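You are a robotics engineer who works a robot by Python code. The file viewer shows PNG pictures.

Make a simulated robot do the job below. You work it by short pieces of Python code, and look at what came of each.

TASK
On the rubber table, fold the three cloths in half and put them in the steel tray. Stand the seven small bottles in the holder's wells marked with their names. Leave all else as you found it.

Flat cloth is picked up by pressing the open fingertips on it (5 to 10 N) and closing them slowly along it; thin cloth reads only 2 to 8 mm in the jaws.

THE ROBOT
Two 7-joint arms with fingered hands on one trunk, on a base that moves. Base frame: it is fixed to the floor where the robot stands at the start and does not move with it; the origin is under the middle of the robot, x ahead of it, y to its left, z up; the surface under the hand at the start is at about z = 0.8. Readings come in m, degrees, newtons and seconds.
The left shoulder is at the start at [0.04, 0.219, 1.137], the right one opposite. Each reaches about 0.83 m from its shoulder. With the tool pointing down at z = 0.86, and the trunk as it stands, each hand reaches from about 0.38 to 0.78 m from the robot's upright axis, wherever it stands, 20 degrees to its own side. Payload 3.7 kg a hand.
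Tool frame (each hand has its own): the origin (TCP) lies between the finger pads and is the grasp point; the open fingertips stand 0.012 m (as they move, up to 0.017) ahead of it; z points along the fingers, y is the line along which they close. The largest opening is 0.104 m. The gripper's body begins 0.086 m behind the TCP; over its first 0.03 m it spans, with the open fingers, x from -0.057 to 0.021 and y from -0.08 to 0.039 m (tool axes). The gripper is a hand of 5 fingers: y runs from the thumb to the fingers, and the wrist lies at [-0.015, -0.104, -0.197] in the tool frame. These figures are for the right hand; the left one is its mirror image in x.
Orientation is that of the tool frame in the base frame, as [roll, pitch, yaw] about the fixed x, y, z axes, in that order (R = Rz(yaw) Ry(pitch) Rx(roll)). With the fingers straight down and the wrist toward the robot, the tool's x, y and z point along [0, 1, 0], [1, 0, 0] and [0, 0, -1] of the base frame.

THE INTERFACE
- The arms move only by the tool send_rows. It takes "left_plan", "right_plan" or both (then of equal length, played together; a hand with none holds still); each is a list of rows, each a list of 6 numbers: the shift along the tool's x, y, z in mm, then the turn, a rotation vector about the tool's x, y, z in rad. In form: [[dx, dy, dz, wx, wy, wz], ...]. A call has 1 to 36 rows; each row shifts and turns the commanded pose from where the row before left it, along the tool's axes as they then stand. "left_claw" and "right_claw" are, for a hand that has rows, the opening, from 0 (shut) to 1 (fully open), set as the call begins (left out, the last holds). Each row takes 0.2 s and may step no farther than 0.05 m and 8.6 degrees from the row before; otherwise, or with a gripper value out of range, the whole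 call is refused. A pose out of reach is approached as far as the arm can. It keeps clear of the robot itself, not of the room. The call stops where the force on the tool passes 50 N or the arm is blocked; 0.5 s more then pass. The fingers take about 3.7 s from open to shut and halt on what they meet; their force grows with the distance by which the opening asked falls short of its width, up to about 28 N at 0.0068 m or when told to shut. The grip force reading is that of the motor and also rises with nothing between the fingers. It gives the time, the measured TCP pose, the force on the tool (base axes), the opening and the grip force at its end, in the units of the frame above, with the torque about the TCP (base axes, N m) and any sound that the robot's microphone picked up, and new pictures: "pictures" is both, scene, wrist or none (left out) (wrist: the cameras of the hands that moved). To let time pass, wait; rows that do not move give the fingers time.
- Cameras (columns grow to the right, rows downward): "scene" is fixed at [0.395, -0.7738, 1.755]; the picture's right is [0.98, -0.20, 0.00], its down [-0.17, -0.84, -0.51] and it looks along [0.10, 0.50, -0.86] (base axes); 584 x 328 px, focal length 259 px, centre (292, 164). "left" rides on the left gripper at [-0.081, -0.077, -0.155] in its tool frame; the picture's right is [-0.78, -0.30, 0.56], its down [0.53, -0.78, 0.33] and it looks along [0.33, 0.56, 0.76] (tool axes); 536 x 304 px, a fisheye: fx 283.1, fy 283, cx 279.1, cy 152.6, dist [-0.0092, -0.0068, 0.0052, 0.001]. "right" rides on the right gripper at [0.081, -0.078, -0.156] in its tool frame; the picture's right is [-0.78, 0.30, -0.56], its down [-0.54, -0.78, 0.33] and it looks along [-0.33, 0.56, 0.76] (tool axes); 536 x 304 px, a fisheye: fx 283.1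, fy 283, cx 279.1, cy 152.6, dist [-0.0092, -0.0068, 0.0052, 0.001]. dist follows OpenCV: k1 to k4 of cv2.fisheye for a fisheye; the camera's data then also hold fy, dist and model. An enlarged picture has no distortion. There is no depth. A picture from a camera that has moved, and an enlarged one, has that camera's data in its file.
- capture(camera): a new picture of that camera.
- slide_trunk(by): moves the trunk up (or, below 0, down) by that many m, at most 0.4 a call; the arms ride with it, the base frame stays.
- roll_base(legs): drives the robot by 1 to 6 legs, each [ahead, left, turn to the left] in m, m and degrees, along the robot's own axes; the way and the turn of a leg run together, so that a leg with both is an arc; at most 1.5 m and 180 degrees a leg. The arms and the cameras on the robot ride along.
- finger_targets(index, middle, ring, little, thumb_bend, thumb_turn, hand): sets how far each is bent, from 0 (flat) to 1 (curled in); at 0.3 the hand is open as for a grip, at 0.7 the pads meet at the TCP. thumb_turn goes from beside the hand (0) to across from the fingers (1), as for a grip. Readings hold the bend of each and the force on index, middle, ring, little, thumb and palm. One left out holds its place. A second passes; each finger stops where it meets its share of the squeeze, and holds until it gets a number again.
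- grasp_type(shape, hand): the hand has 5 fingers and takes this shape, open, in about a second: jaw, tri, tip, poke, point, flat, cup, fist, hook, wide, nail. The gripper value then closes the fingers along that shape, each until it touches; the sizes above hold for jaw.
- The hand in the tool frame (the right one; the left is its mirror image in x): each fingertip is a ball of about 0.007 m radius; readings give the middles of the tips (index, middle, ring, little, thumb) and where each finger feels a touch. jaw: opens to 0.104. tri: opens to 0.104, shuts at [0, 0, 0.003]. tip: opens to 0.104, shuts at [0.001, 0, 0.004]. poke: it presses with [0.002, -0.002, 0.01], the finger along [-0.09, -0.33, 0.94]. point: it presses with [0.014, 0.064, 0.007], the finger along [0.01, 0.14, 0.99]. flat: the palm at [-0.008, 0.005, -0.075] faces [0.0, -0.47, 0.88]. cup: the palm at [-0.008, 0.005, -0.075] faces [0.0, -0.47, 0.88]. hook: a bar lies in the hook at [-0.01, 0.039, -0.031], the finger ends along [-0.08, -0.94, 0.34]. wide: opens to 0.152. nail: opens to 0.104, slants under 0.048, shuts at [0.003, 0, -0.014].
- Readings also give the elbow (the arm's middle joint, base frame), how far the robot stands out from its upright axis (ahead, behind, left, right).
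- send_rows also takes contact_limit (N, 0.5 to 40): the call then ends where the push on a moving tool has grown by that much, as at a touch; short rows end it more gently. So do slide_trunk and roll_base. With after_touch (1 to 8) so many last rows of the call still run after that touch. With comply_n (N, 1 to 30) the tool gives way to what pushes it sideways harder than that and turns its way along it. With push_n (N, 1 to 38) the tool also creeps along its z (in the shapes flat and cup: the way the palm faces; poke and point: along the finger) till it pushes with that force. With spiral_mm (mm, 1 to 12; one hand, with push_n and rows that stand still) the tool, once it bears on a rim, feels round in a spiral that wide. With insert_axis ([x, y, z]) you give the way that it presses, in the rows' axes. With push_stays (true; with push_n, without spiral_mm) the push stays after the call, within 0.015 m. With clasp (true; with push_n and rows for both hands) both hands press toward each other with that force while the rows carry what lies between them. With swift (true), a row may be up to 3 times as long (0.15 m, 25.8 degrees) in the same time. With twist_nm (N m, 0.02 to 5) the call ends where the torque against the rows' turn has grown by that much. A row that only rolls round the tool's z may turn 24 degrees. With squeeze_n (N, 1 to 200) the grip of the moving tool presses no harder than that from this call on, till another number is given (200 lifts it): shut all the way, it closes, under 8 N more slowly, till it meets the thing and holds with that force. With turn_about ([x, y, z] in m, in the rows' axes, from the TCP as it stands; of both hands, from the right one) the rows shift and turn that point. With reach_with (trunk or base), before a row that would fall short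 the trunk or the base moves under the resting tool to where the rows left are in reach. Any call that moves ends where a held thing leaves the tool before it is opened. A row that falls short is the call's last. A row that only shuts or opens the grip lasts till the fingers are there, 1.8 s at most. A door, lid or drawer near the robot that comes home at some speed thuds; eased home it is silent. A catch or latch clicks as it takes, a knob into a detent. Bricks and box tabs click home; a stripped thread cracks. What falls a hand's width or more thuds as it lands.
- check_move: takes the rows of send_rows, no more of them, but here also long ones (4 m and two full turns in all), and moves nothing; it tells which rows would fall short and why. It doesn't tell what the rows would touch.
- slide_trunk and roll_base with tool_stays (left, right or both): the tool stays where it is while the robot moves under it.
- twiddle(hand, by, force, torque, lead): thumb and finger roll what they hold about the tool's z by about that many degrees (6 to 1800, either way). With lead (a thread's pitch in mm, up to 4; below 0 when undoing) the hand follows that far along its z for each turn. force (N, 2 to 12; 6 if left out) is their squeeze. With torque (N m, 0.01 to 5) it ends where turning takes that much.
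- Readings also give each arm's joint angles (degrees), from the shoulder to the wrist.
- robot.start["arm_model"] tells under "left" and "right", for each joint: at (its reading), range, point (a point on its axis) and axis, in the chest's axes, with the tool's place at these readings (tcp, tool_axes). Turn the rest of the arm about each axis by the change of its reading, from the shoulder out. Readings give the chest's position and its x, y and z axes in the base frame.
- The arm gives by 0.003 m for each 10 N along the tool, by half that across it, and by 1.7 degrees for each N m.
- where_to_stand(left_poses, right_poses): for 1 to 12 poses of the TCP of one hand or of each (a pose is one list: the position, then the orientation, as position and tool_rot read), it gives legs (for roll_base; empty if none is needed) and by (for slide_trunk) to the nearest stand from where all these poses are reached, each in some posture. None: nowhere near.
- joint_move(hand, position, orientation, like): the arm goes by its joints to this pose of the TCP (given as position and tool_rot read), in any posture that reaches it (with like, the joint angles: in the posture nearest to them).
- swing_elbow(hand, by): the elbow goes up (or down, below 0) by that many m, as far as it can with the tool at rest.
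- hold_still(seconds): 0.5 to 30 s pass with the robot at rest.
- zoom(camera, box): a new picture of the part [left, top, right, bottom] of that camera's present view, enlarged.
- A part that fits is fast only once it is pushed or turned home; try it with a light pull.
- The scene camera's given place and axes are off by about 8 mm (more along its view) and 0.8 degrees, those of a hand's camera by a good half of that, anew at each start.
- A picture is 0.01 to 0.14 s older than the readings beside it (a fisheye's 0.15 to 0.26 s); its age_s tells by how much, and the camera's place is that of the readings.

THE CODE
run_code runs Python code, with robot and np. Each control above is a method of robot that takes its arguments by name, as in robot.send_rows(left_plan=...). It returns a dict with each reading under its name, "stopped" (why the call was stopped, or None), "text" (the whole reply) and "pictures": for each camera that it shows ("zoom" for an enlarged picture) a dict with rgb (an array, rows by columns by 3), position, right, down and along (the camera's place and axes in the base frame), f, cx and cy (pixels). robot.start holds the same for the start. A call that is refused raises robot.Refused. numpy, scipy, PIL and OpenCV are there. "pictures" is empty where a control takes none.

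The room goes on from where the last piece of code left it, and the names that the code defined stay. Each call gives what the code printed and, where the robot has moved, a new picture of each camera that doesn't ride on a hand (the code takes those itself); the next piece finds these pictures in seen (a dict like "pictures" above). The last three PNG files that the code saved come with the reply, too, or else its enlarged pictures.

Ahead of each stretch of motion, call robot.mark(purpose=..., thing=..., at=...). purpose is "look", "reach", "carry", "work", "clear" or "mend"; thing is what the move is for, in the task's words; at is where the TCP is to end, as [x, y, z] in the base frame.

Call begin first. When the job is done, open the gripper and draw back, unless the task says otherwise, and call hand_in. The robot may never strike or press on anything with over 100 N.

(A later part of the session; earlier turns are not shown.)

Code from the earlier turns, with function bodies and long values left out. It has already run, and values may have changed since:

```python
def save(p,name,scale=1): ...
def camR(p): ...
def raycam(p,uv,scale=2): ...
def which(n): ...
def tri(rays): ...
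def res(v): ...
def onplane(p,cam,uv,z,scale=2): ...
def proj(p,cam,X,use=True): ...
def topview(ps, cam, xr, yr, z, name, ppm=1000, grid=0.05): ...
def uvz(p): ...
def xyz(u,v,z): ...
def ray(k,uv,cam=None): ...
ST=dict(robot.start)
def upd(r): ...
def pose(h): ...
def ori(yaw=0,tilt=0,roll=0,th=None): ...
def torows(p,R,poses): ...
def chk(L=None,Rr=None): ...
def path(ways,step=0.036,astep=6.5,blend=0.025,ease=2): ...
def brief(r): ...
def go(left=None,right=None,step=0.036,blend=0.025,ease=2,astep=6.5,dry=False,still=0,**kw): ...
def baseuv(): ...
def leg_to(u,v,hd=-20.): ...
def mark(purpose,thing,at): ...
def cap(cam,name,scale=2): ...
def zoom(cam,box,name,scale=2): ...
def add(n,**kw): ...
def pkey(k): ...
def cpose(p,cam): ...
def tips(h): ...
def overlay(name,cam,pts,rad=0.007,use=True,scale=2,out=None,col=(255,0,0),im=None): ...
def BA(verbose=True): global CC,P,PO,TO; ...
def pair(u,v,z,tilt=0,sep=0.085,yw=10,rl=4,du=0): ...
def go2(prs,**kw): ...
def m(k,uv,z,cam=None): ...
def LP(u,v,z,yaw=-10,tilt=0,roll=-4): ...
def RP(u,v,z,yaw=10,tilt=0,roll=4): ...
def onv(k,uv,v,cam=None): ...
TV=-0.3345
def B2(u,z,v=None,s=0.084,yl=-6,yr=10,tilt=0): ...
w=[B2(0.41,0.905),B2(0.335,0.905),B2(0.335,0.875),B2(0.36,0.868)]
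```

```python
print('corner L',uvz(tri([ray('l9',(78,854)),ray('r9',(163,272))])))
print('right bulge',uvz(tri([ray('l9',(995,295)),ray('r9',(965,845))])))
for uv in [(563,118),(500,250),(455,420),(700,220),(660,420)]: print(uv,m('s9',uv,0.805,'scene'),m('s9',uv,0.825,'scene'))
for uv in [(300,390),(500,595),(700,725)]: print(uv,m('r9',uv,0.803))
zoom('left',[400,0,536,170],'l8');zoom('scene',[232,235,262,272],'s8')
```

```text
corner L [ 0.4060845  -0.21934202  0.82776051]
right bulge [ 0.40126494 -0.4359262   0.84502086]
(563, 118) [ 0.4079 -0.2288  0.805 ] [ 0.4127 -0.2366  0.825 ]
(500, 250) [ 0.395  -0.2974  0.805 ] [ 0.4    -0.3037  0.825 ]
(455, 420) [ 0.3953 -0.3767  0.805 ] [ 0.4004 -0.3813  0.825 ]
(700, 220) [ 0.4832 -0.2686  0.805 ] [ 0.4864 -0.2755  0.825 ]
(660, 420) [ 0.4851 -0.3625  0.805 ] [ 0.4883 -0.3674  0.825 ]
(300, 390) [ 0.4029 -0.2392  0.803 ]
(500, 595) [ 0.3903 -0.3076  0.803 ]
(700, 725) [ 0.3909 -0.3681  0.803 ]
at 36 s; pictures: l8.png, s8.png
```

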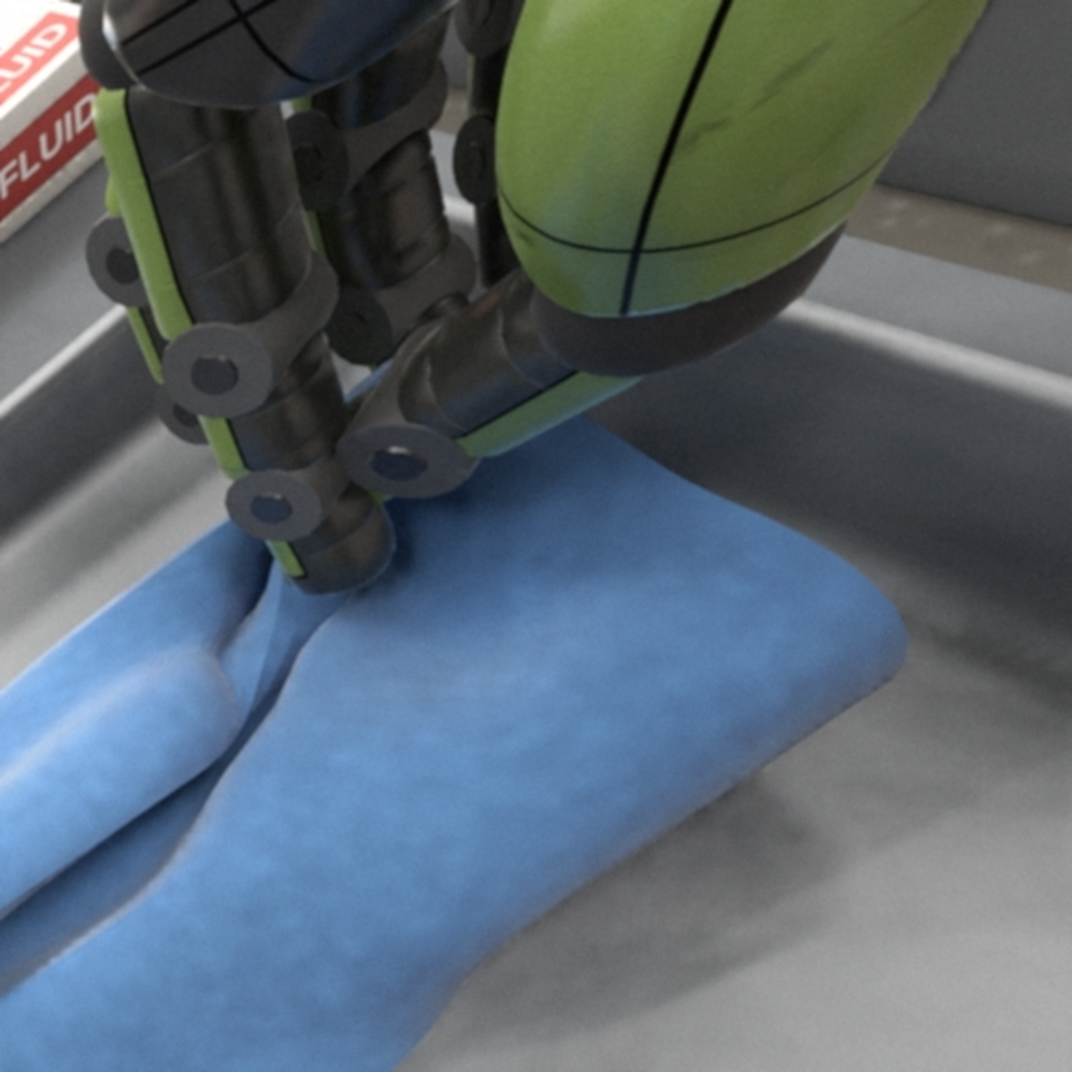

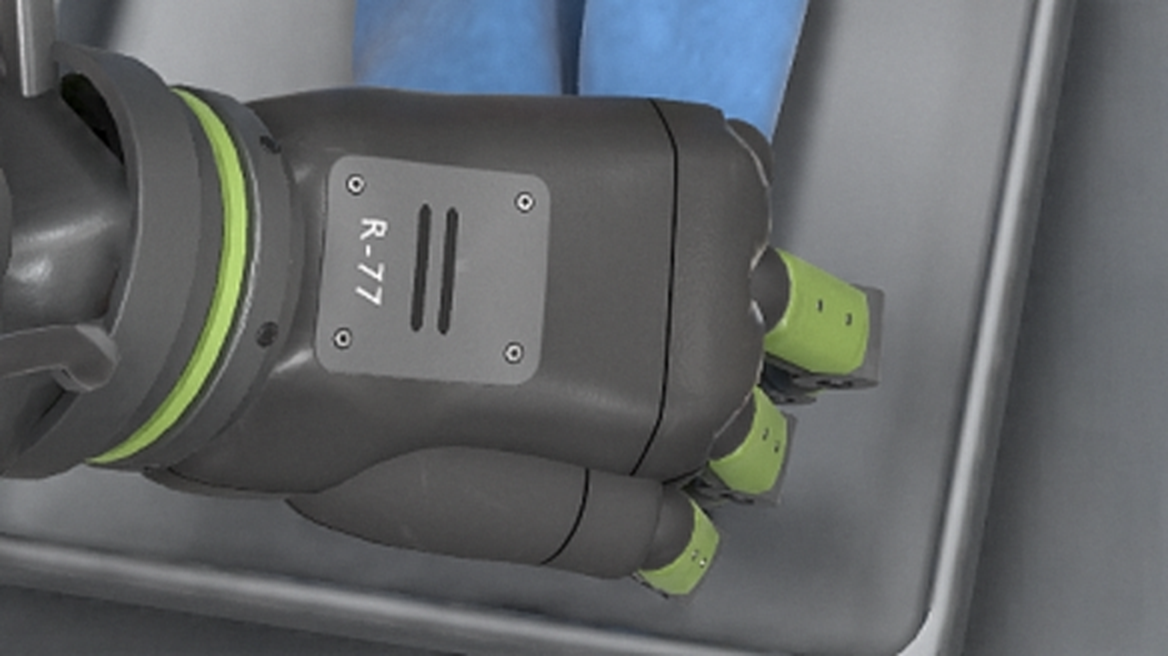

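```python
mark('mend','blue cloth',xyz(0.59,TV,0.895))
r=go2([B2(0.49,0.94),B2(0.592,0.942),B2(0.59,0.897)],step=0.03,blend=0.014)
zoom('scene',[250,185,330,265],'s9');cap('left','La');cap('right','Ra')
```

```text
t=38.2 stopped=None
 left uvz=[ 0.5902 -0.2513  0.8984] rot=[-179.9, 3.9, 63.9] F(uvz)=[ 0.2 -2.   0. ] w=0.0019 g=20.0 ff=[0.0, 0.0, 0.1, 0.2, 0.1, 0.0]
 right uvz=[ 0.5887 -0.4192  0.8964] rot=[179.9, -3.9, 80.0] F(uvz)=[-0.5  1.3 -0.1] w=0.0046 g=28.0 ff=[0.1, 0.1, 0.0, 0.0, 0.1, 0.0]
at 39 s; pictures: scene, s9.png, La.png, Ra.png
```

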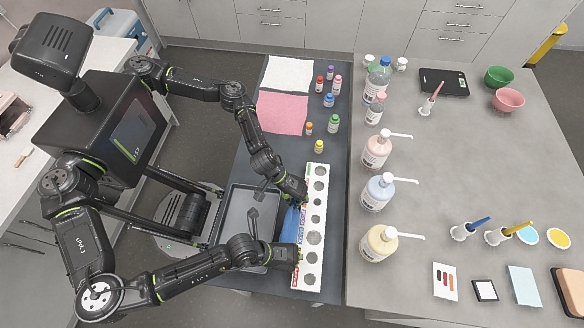

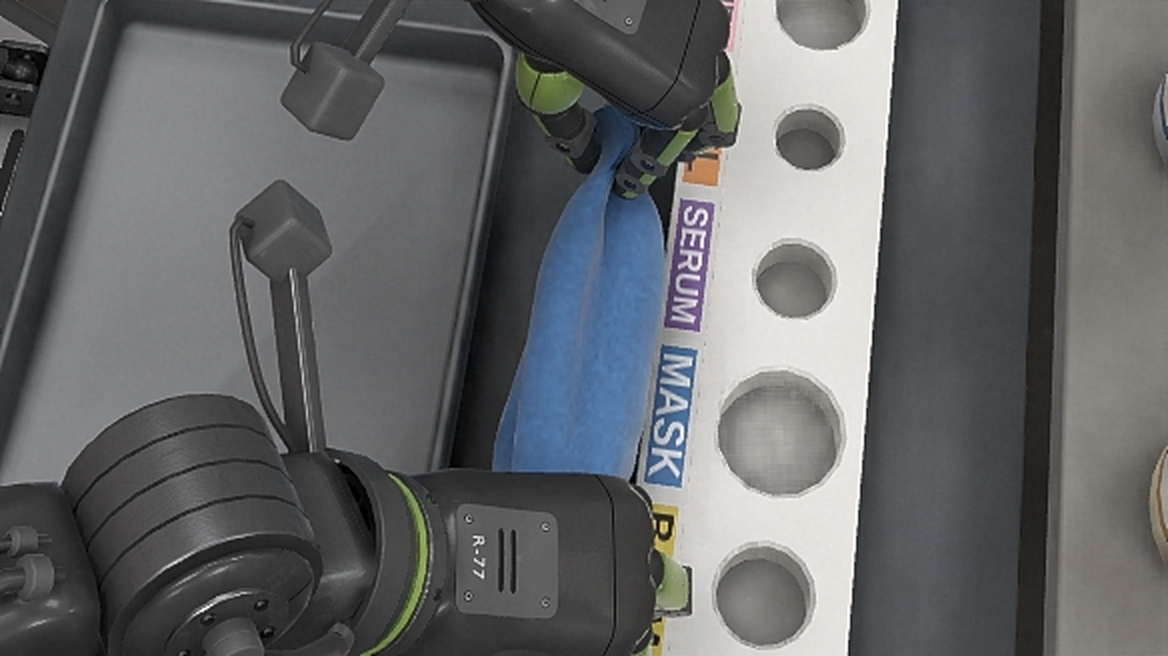

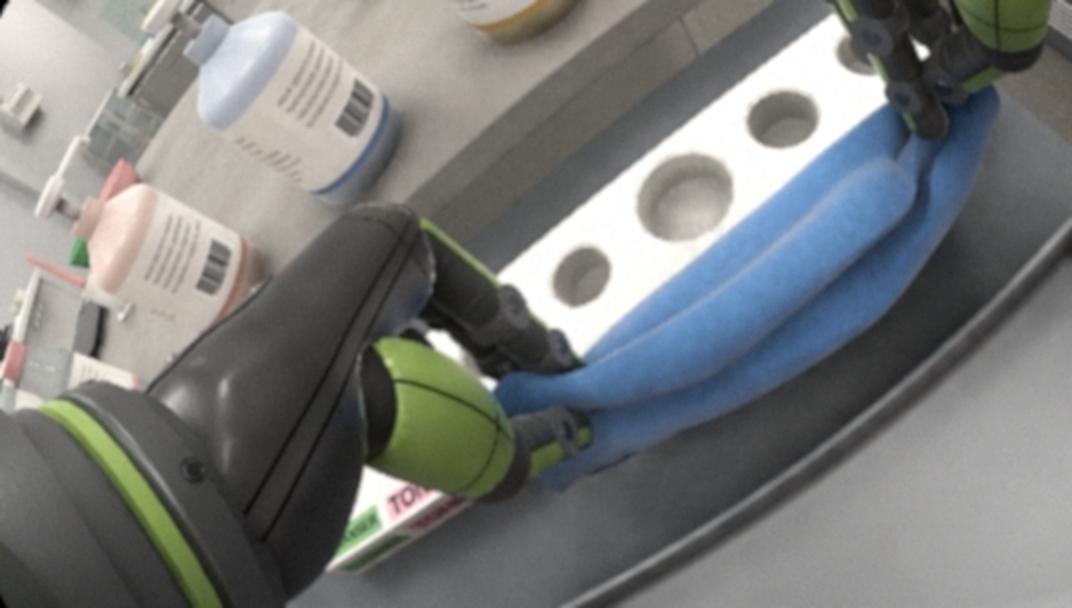

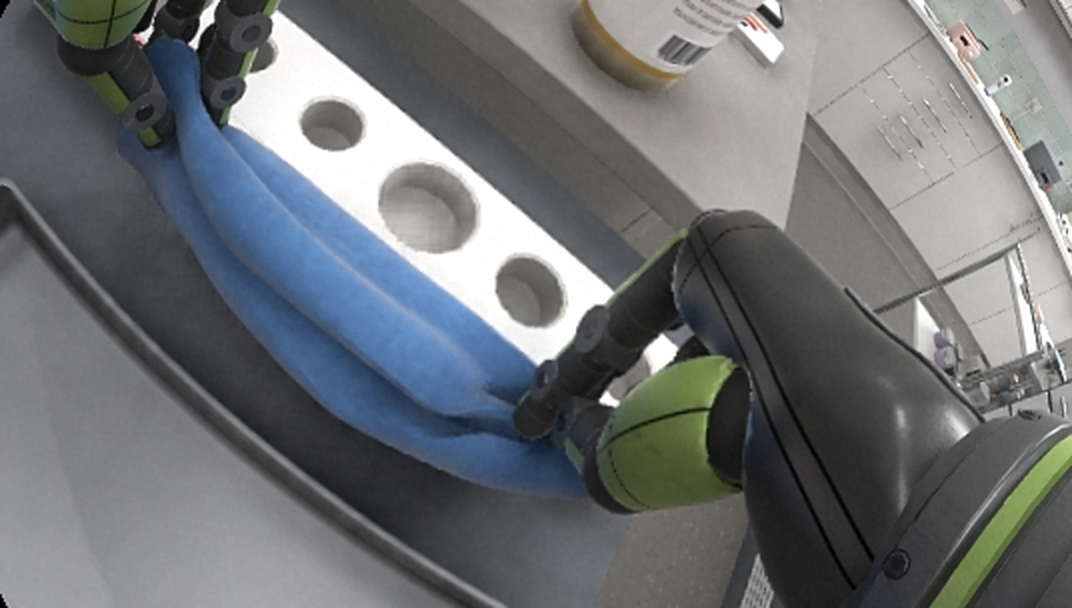

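```python
mark('carry','blue cloth',xyz(0.405,TV,0.826))
r=go2([B2(0.545,0.87),B2(0.495,0.856),B2(0.43,0.838)],step=0.018,blend=0.012)
zoom('scene',[220,180,300,275],'s9');cap('left','La');cap('right','Ra')
```

```text
t=41.7 stopped=None
 left uvz=[ 0.431  -0.2515  0.8375] rot=[-179.9, 4.2, 64.3] F(uvz)=[-0.1 -0.4  0.4] w=0.0019 g=20.2 ff=[0.0, 0.0, 0.1, 0.1, 0.0, 0.1]
 right uvz=[ 0.427  -0.419   0.8373] rot=[-180.0, -4.0, 80.0] F(uvz)=[0.2 0.1 0. ] w=0.0046 g=27.3 ff=[0.0, 0.1, 0.0, 0.0, 0.1, 0.0]
at 42 s; pictures: scene, s9.png, La.png, Ra.png
```

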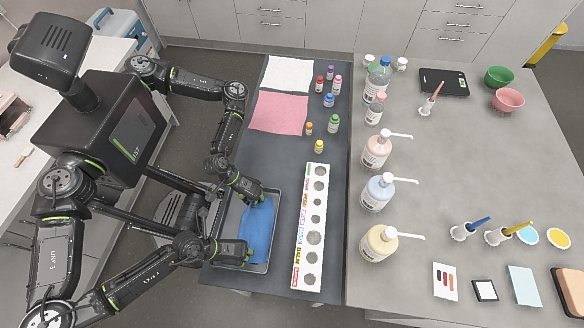

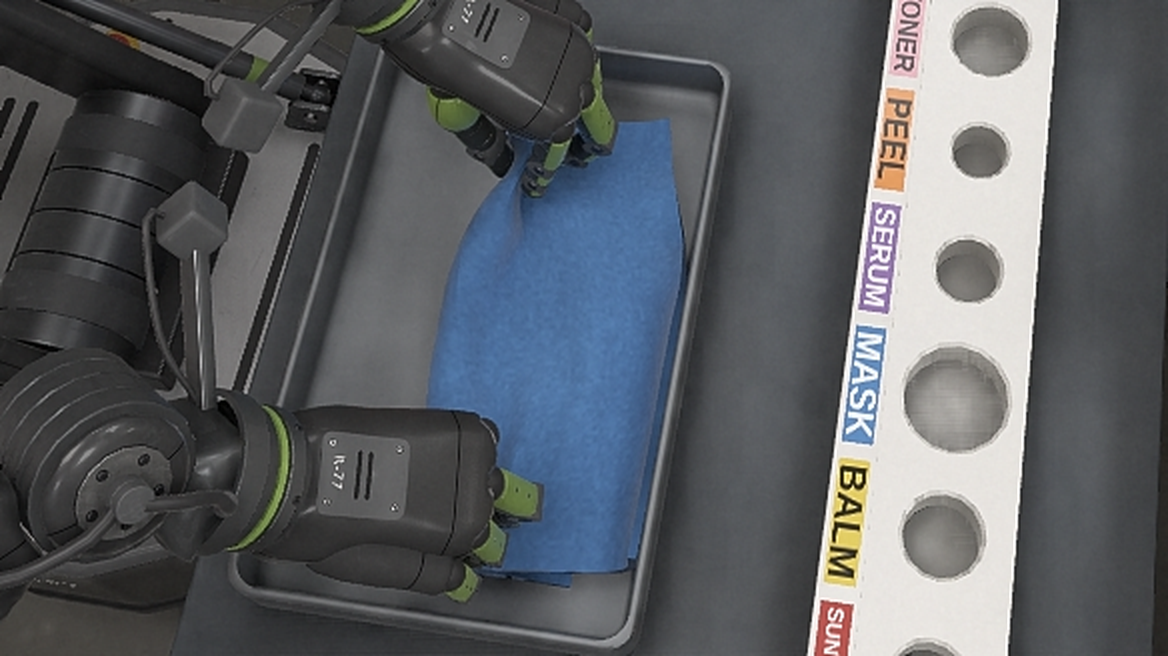

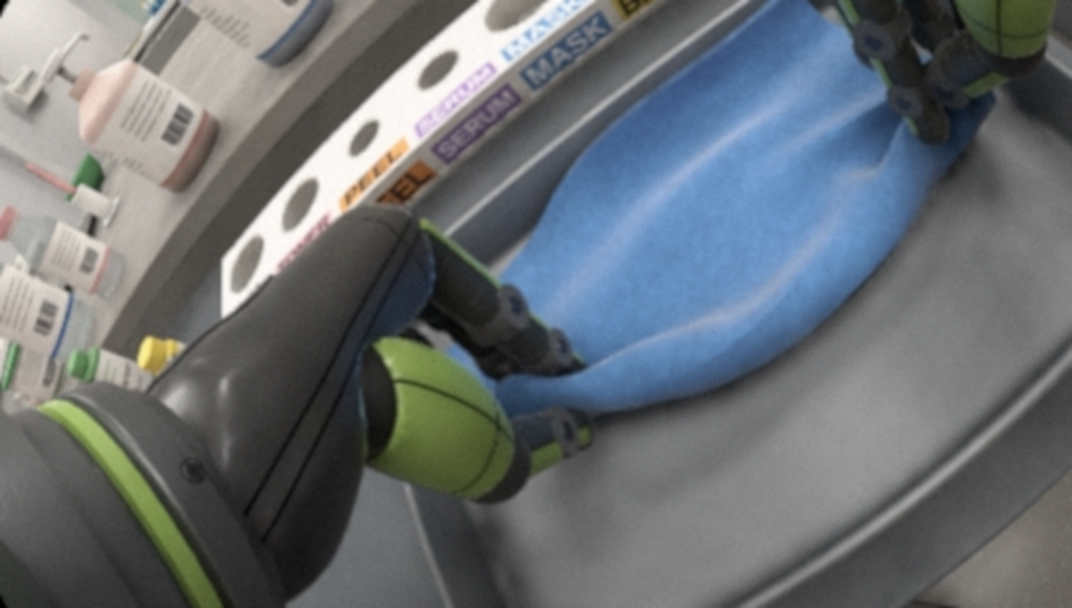

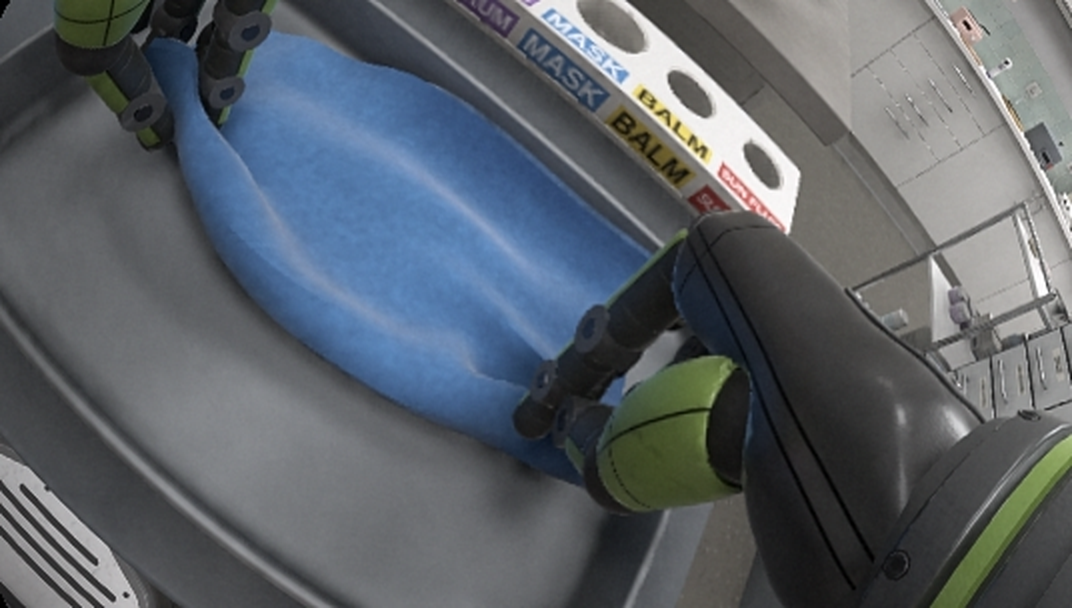

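```python
zoom('scene',[240,240,280,275],'s8');zoom('scene',[245,185,290,225],'s7')
for uv in [(667,119),(685,250),(628,570),(570,585),(430,390)]: print(uv,m('s9',uv,0.80,'scene'),m('s9',uv,0.825,'scene'))
```

```text
(667, 119) [ 0.5005 -0.2025  0.8   ] [ 0.504  -0.2128  0.825 ]
(685, 250) [ 0.5254 -0.2776  0.8   ] [ 0.5283 -0.286   0.825 ]
(628, 570) [ 0.5286 -0.4467  0.8   ] [ 0.5314 -0.4506  0.825 ]
(570, 585) [ 0.5013 -0.4582  0.8   ] [ 0.5049 -0.4619  0.825 ]
(430, 390) [ 0.4067 -0.3744  0.8   ] [ 0.4127 -0.3803  0.825 ]
at 42 s; pictures: s8.png, s7.png
```

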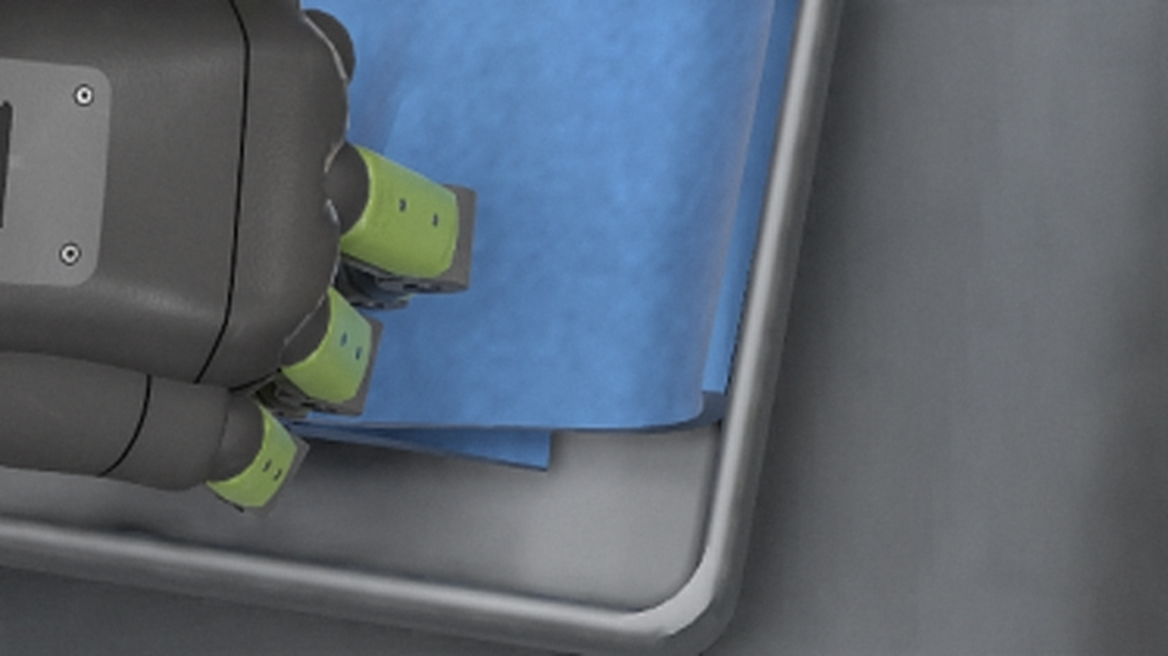

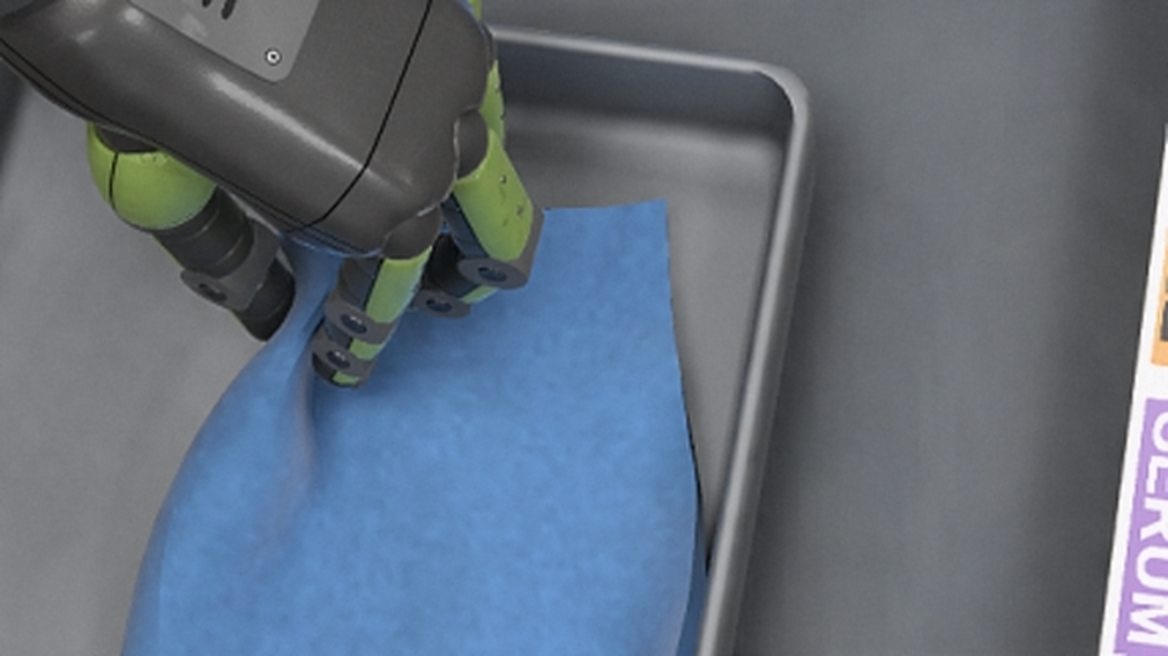

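```python
r=go2([B2(0.398,0.818)],step=0.012)
zoom('scene',[220,180,300,275],'s9');cap('left','La');cap('right','Ra')
```

```text
t=43.4 stopped=None
 left uvz=[ 0.4008 -0.2518  0.8248] rot=[179.4, 4.1, 64.2] F(uvz)=[ 2.2  0.5 11.4] w=0.0024 g=20.1 ff=[0.0, 0.0, 0.1, 0.0, 0.0, 0.1]
 right uvz=[ 0.3978 -0.4186  0.8207] rot=[179.5, -4.0, 80.1] F(uvz)=[1.6 0.5 7.4] w=0.0046 g=28.1 ff=[0.1, 0.0, 0.0, 0.0, 0.0, 0.1]
at 43 s; pictures: scene, s9.png, La.png, Ra.png
```

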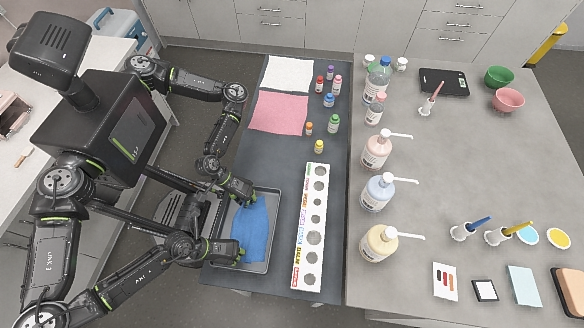

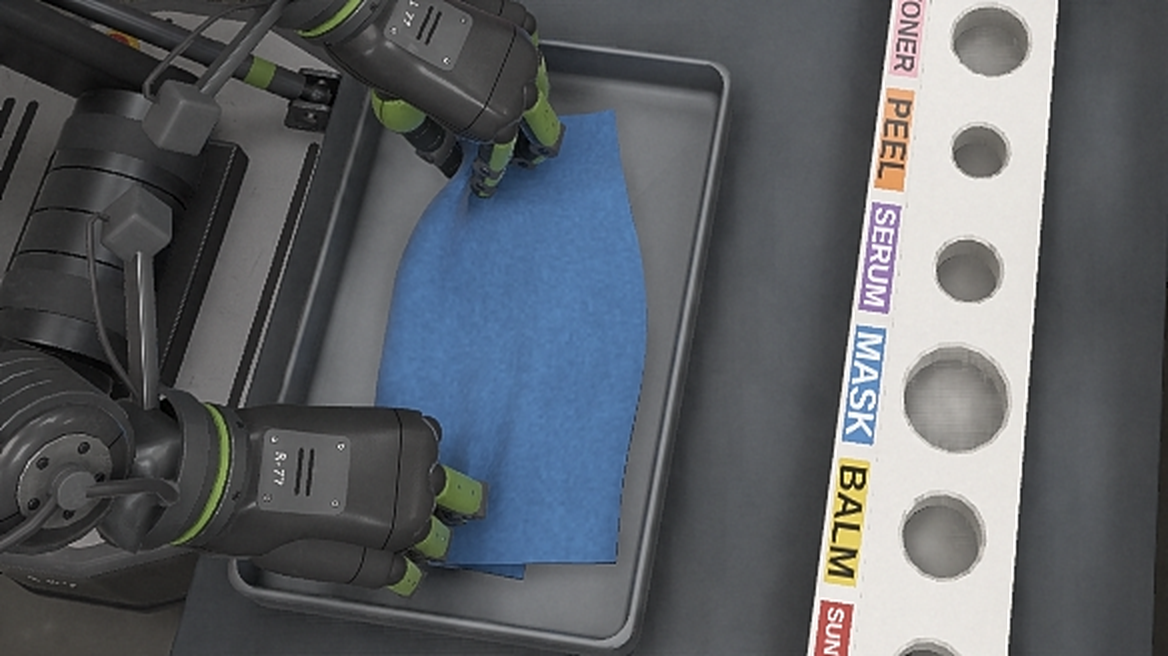

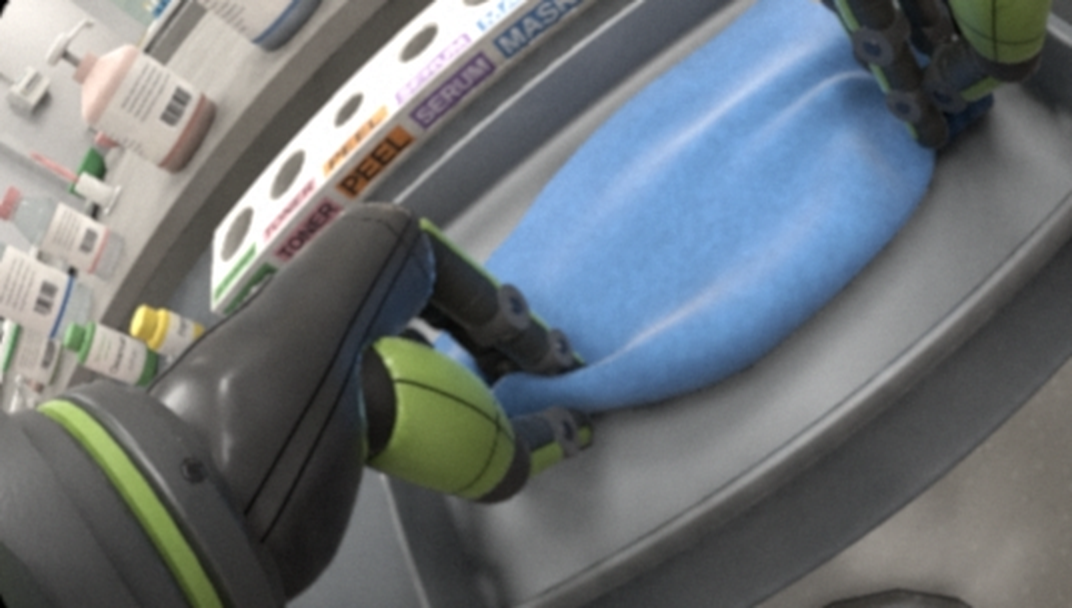

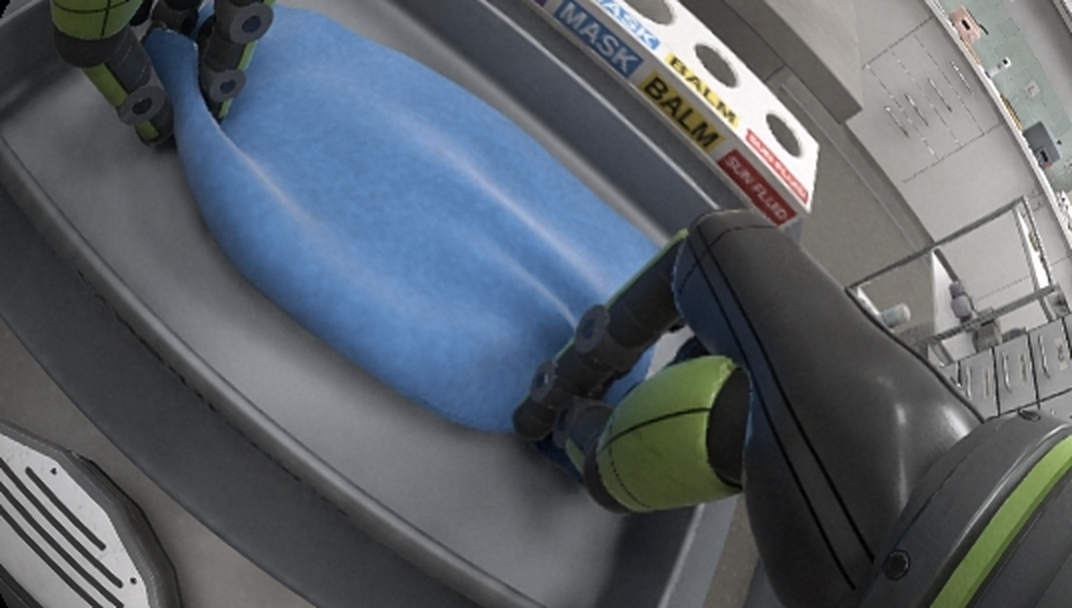

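```python
mark('clear','blue cloth',xyz(0.395,TV,0.885))
r=go2([B2(0.399,0.83)],step=0.004,ease=1,left_claw=0.27,right_claw=0.27,still=2)
r=go2([B2(0.397,0.85),B2(0.385,0.895)],step=0.015)
zoom('scene',[220,180,300,275],'s9');cap('left','La');cap('right','Ra')
```

```text
t=45.1 stopped=None
 left uvz=[ 0.3976 -0.251   0.8248] rot=[-179.7, 3.7, 63.6] F(uvz)=[ 0.6 -0.6  2.3] w=0.0235 g=5.7 ff=[0.1, 0.0, 0.1, 0.1, 0.1, 0.0]
 right uvz=[ 0.396  -0.4193  0.8257] rot=[-179.8, -4.1, 80.1] F(uvz)=[0.1 1.3 1.4] w=0.0316 g=0.1 ff=[0.0, 0.0, 0.1, 0.0, 0.0, 0.0]
t=47.3 stopped=None
 left uvz=[ 0.3865 -0.2511  0.8949] rot=[-179.6, 4.1, 64.2] F(uvz)=[-0.2 -0.2  0.3] w=0.0248 g=0.1 ff=[0.0, 0.0, 0.0, 0.1, 0.0, 0.0]
 right uvz=[ 0.384  -0.4191  0.893 ] rot=[-179.7, -3.9, 80.0] F(uvz)=[-0.1  0.1 -0.3] w=0.0281 g=0.1 ff=[0.1, 0.0, 0.0, 0.0, 0.0, 0.0]
at 47 s; pictures: scene, s9.png, La.png, Ra.png
```

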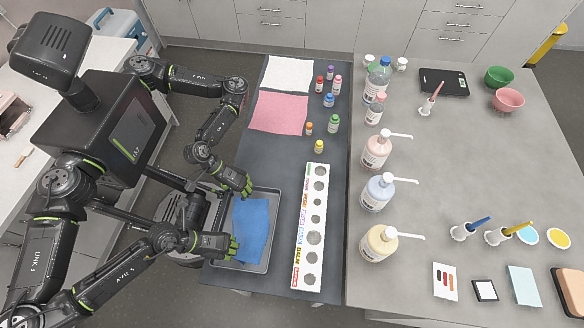

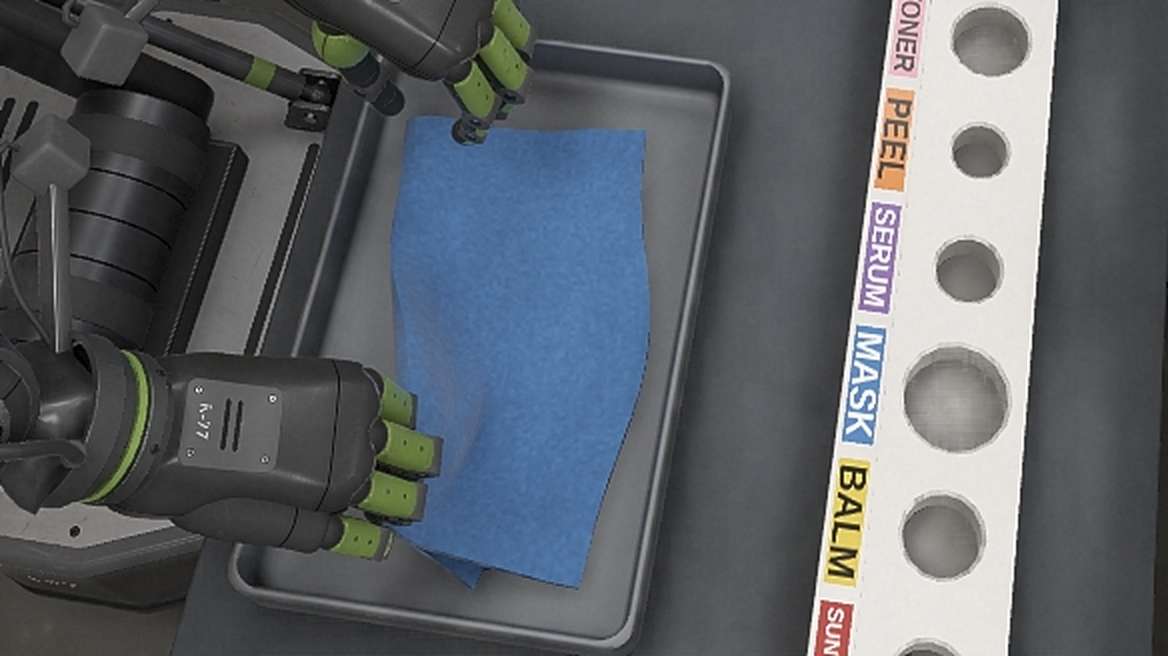

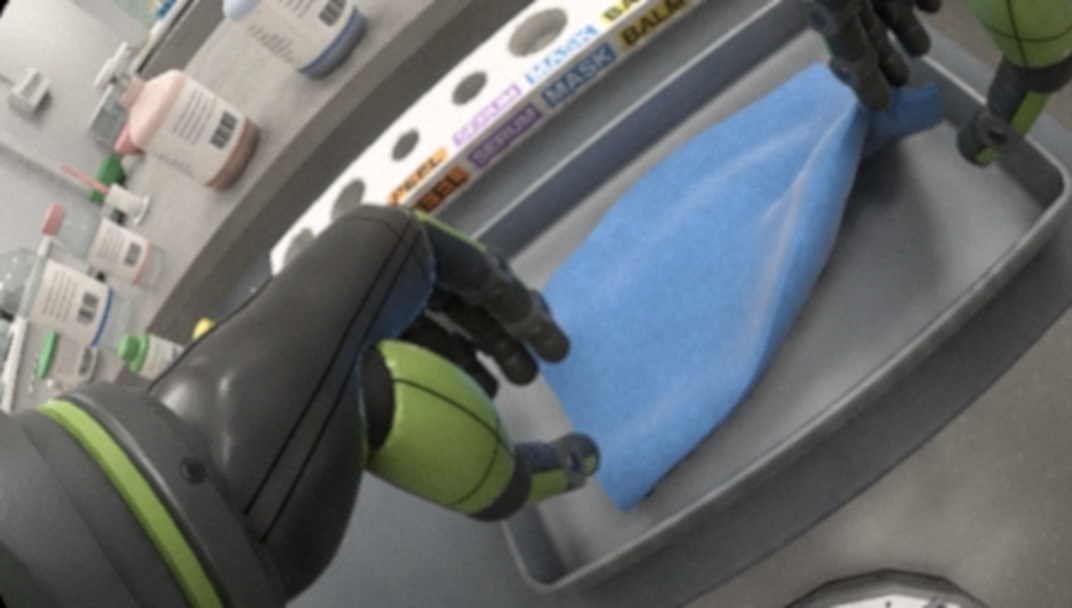

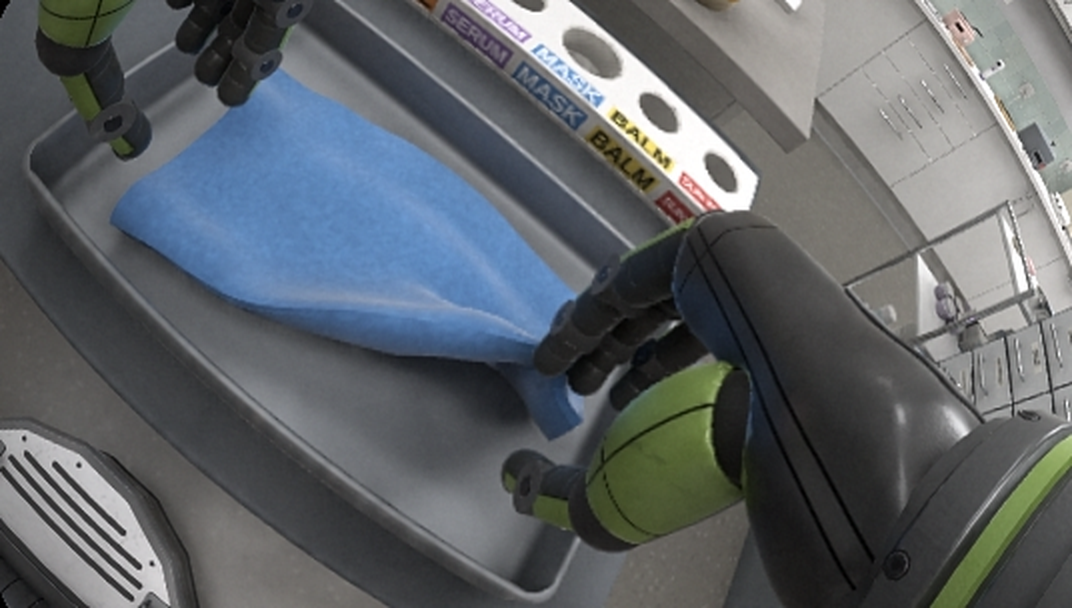

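```python
zoom('left',[370,0,500,110],'l9');zoom('right',[220,120,350,240],'r9');print(ST['right_fingertips'],ST['right_bend'])
```

```text
[[0.0061, 0.0218, 0.0052], [-0.0094, 0.0225, 0.0035], [-0.0275, 0.0219, 0.0008], [-0.0424, 0.0244, -0.0125], [0.0001, -0.0226, 0.0034]] [0.59, 0.58, 0.59, 0.59, 0.58, 1.0]
at 47 s; pictures: l9.png, r9.png
```

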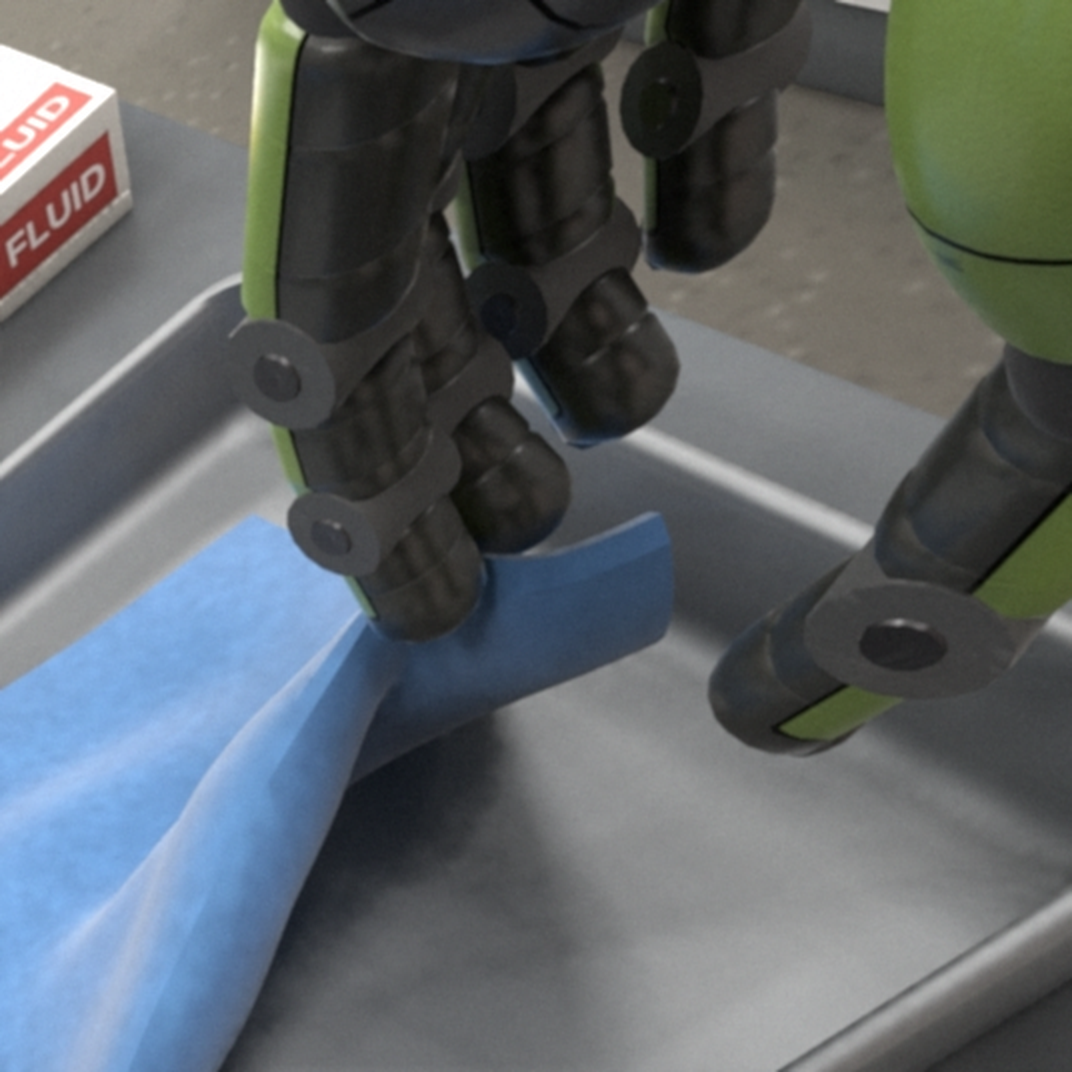

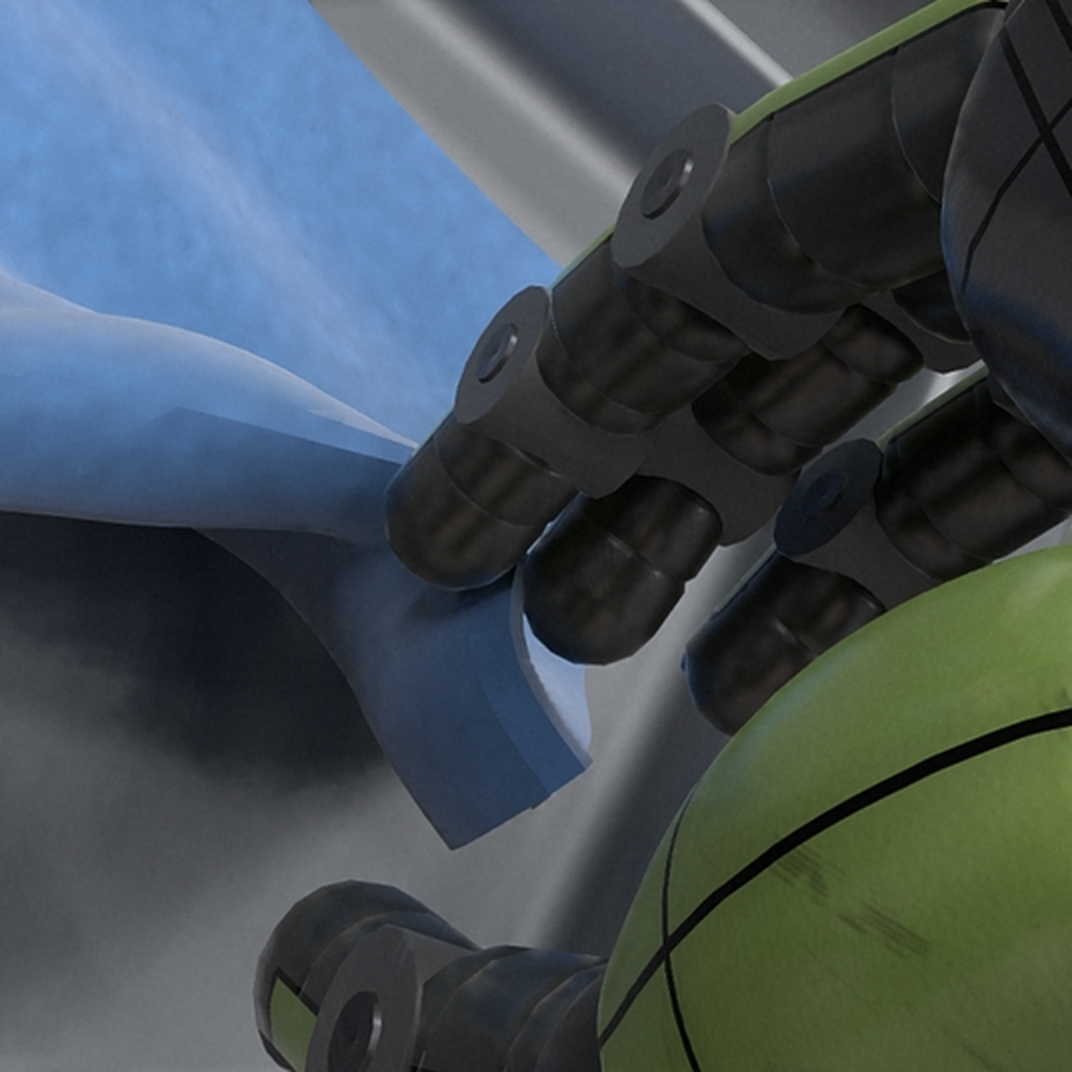

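```python
mark('mend','blue cloth',xyz(0.388,TV-0.084,0.845))
r=go(right=[RP(0.388,TV-0.084,0.846)],step=0.02)
r=upd(robot.finger_targets(index=0.68,middle=0.42,ring=0.42,little=0.42,hand='right'));print(brief(r),ST['right_fingertips'])
zoom('left',[370,0,500,130],'l9');cap('right','Ra')
```

```text
t=48.8 stopped=None
 left uvz=[ 0.386  -0.2511  0.8951] rot=[-179.6, 4.1, 64.2] F(uvz)=[-0.1 -0.3  0.2] w=0.0248 g=0.1 ff=[0.0, 0.0, 0.0, 0.0, 0.1, 0.0]
 right uvz=[ 0.3842 -0.4188  0.845 ] rot=[-179.7, -4.1, 80.0] F(uvz)=[ 0.   0.  -0.2] w=0.0294 g=0.0 ff=[0.1, 0.0, 0.0, 0.1, 0.1, 0.0]
t=50.1 stopped=None
 left uvz=[ 0.386  -0.2512  0.8949] rot=[-179.6, 4.1, 64.2] F(uvz)=[-0.2 -0.3  0.2] w=0.0248 g=0.1 ff=[0.1, 0.1, 0.0, 0.1, 0.1, 0.0]
 right uvz=[ 0.3843 -0.4189  0.8452] rot=[-179.7, -4.0, 80.0] F(uvz)=[0.2 0.2 0. ] w=0.0175 g=0.1 ff=[0.1, 0.0, 0.1, 0.0, 0.0, 0.0] [[0.0069, 0.0102, 0.0037], [-0.0109, 0.0431, 0.0038], [-0.0276, 0.0438, -0.0003], [-0.042, 0.0392, -0.0123], [-0.0009, -0.0236, 0.0033]]
at 50 s; pictures: scene, l9.png, Ra.png
```

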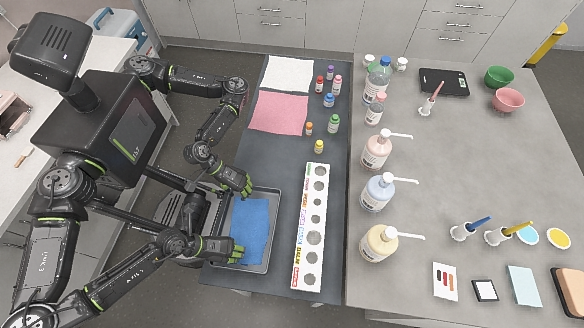

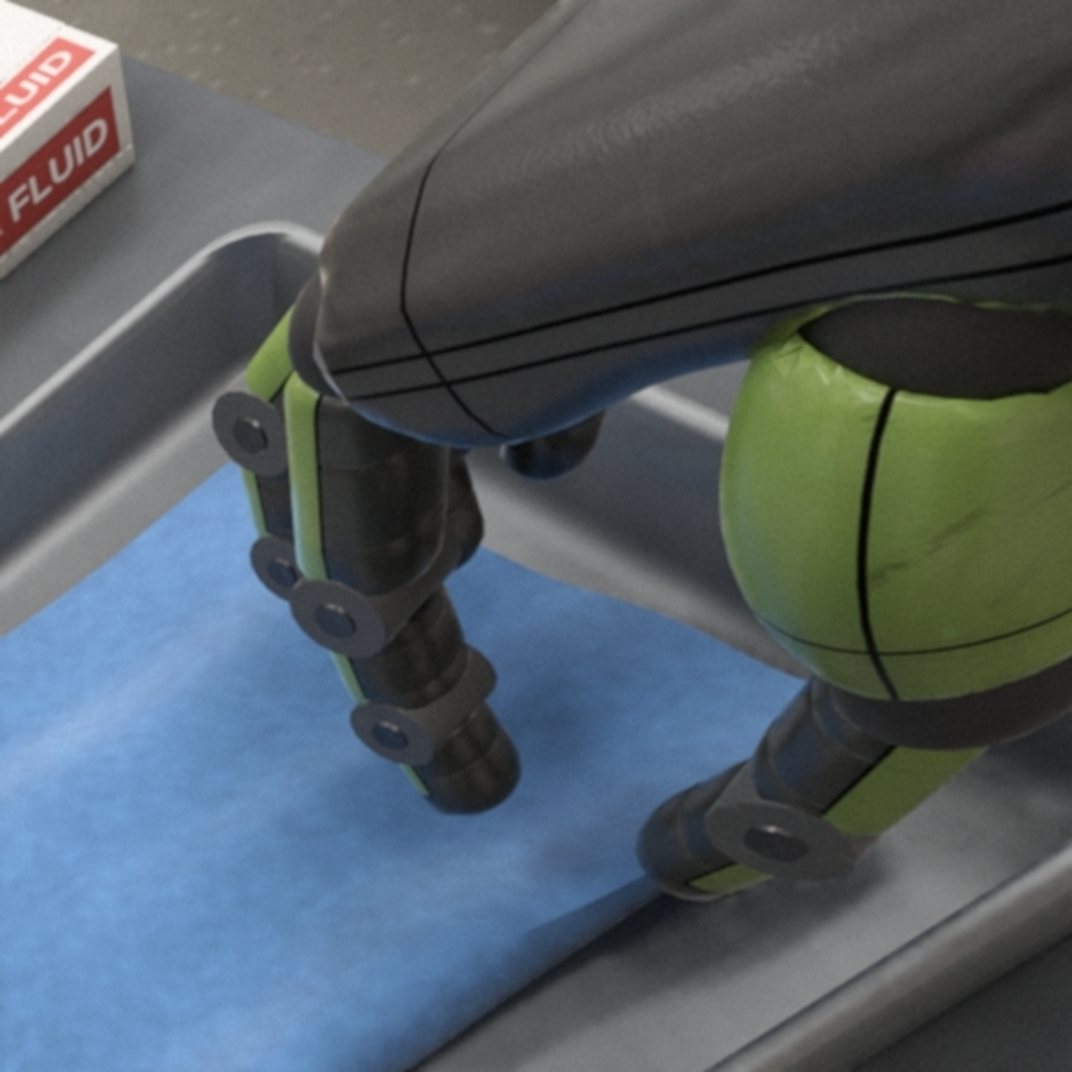

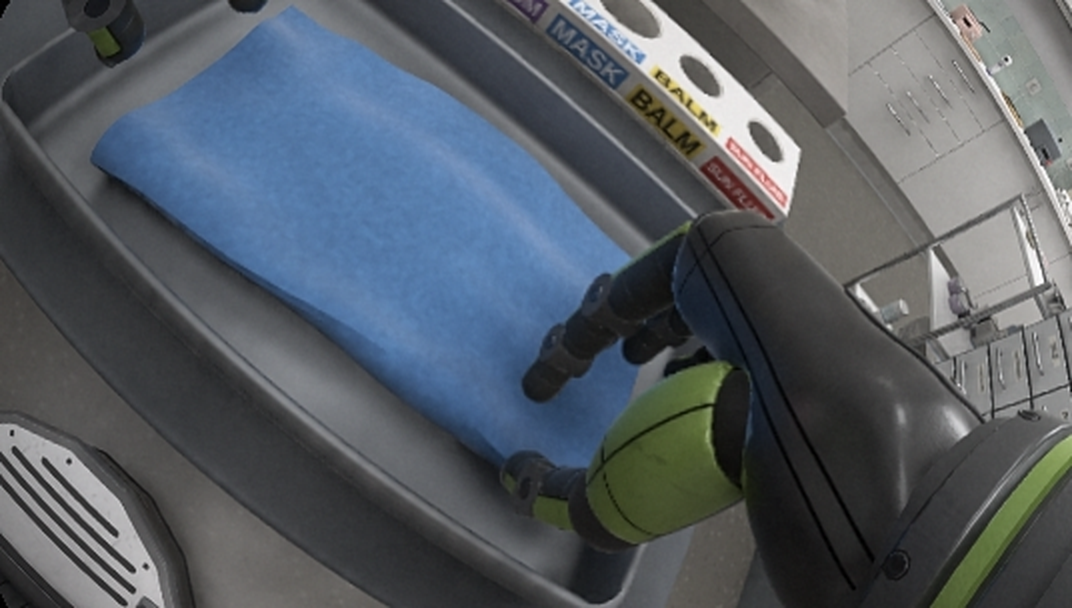

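```python
zoom('scene',[225,190,285,272],'s9');zoom('scene',[235,245,275,272],'s8');zoom('right',[30,0,200,110],'r9')
```

```text
at 50 s; pictures: s9.png, s8.png, r9.png
```

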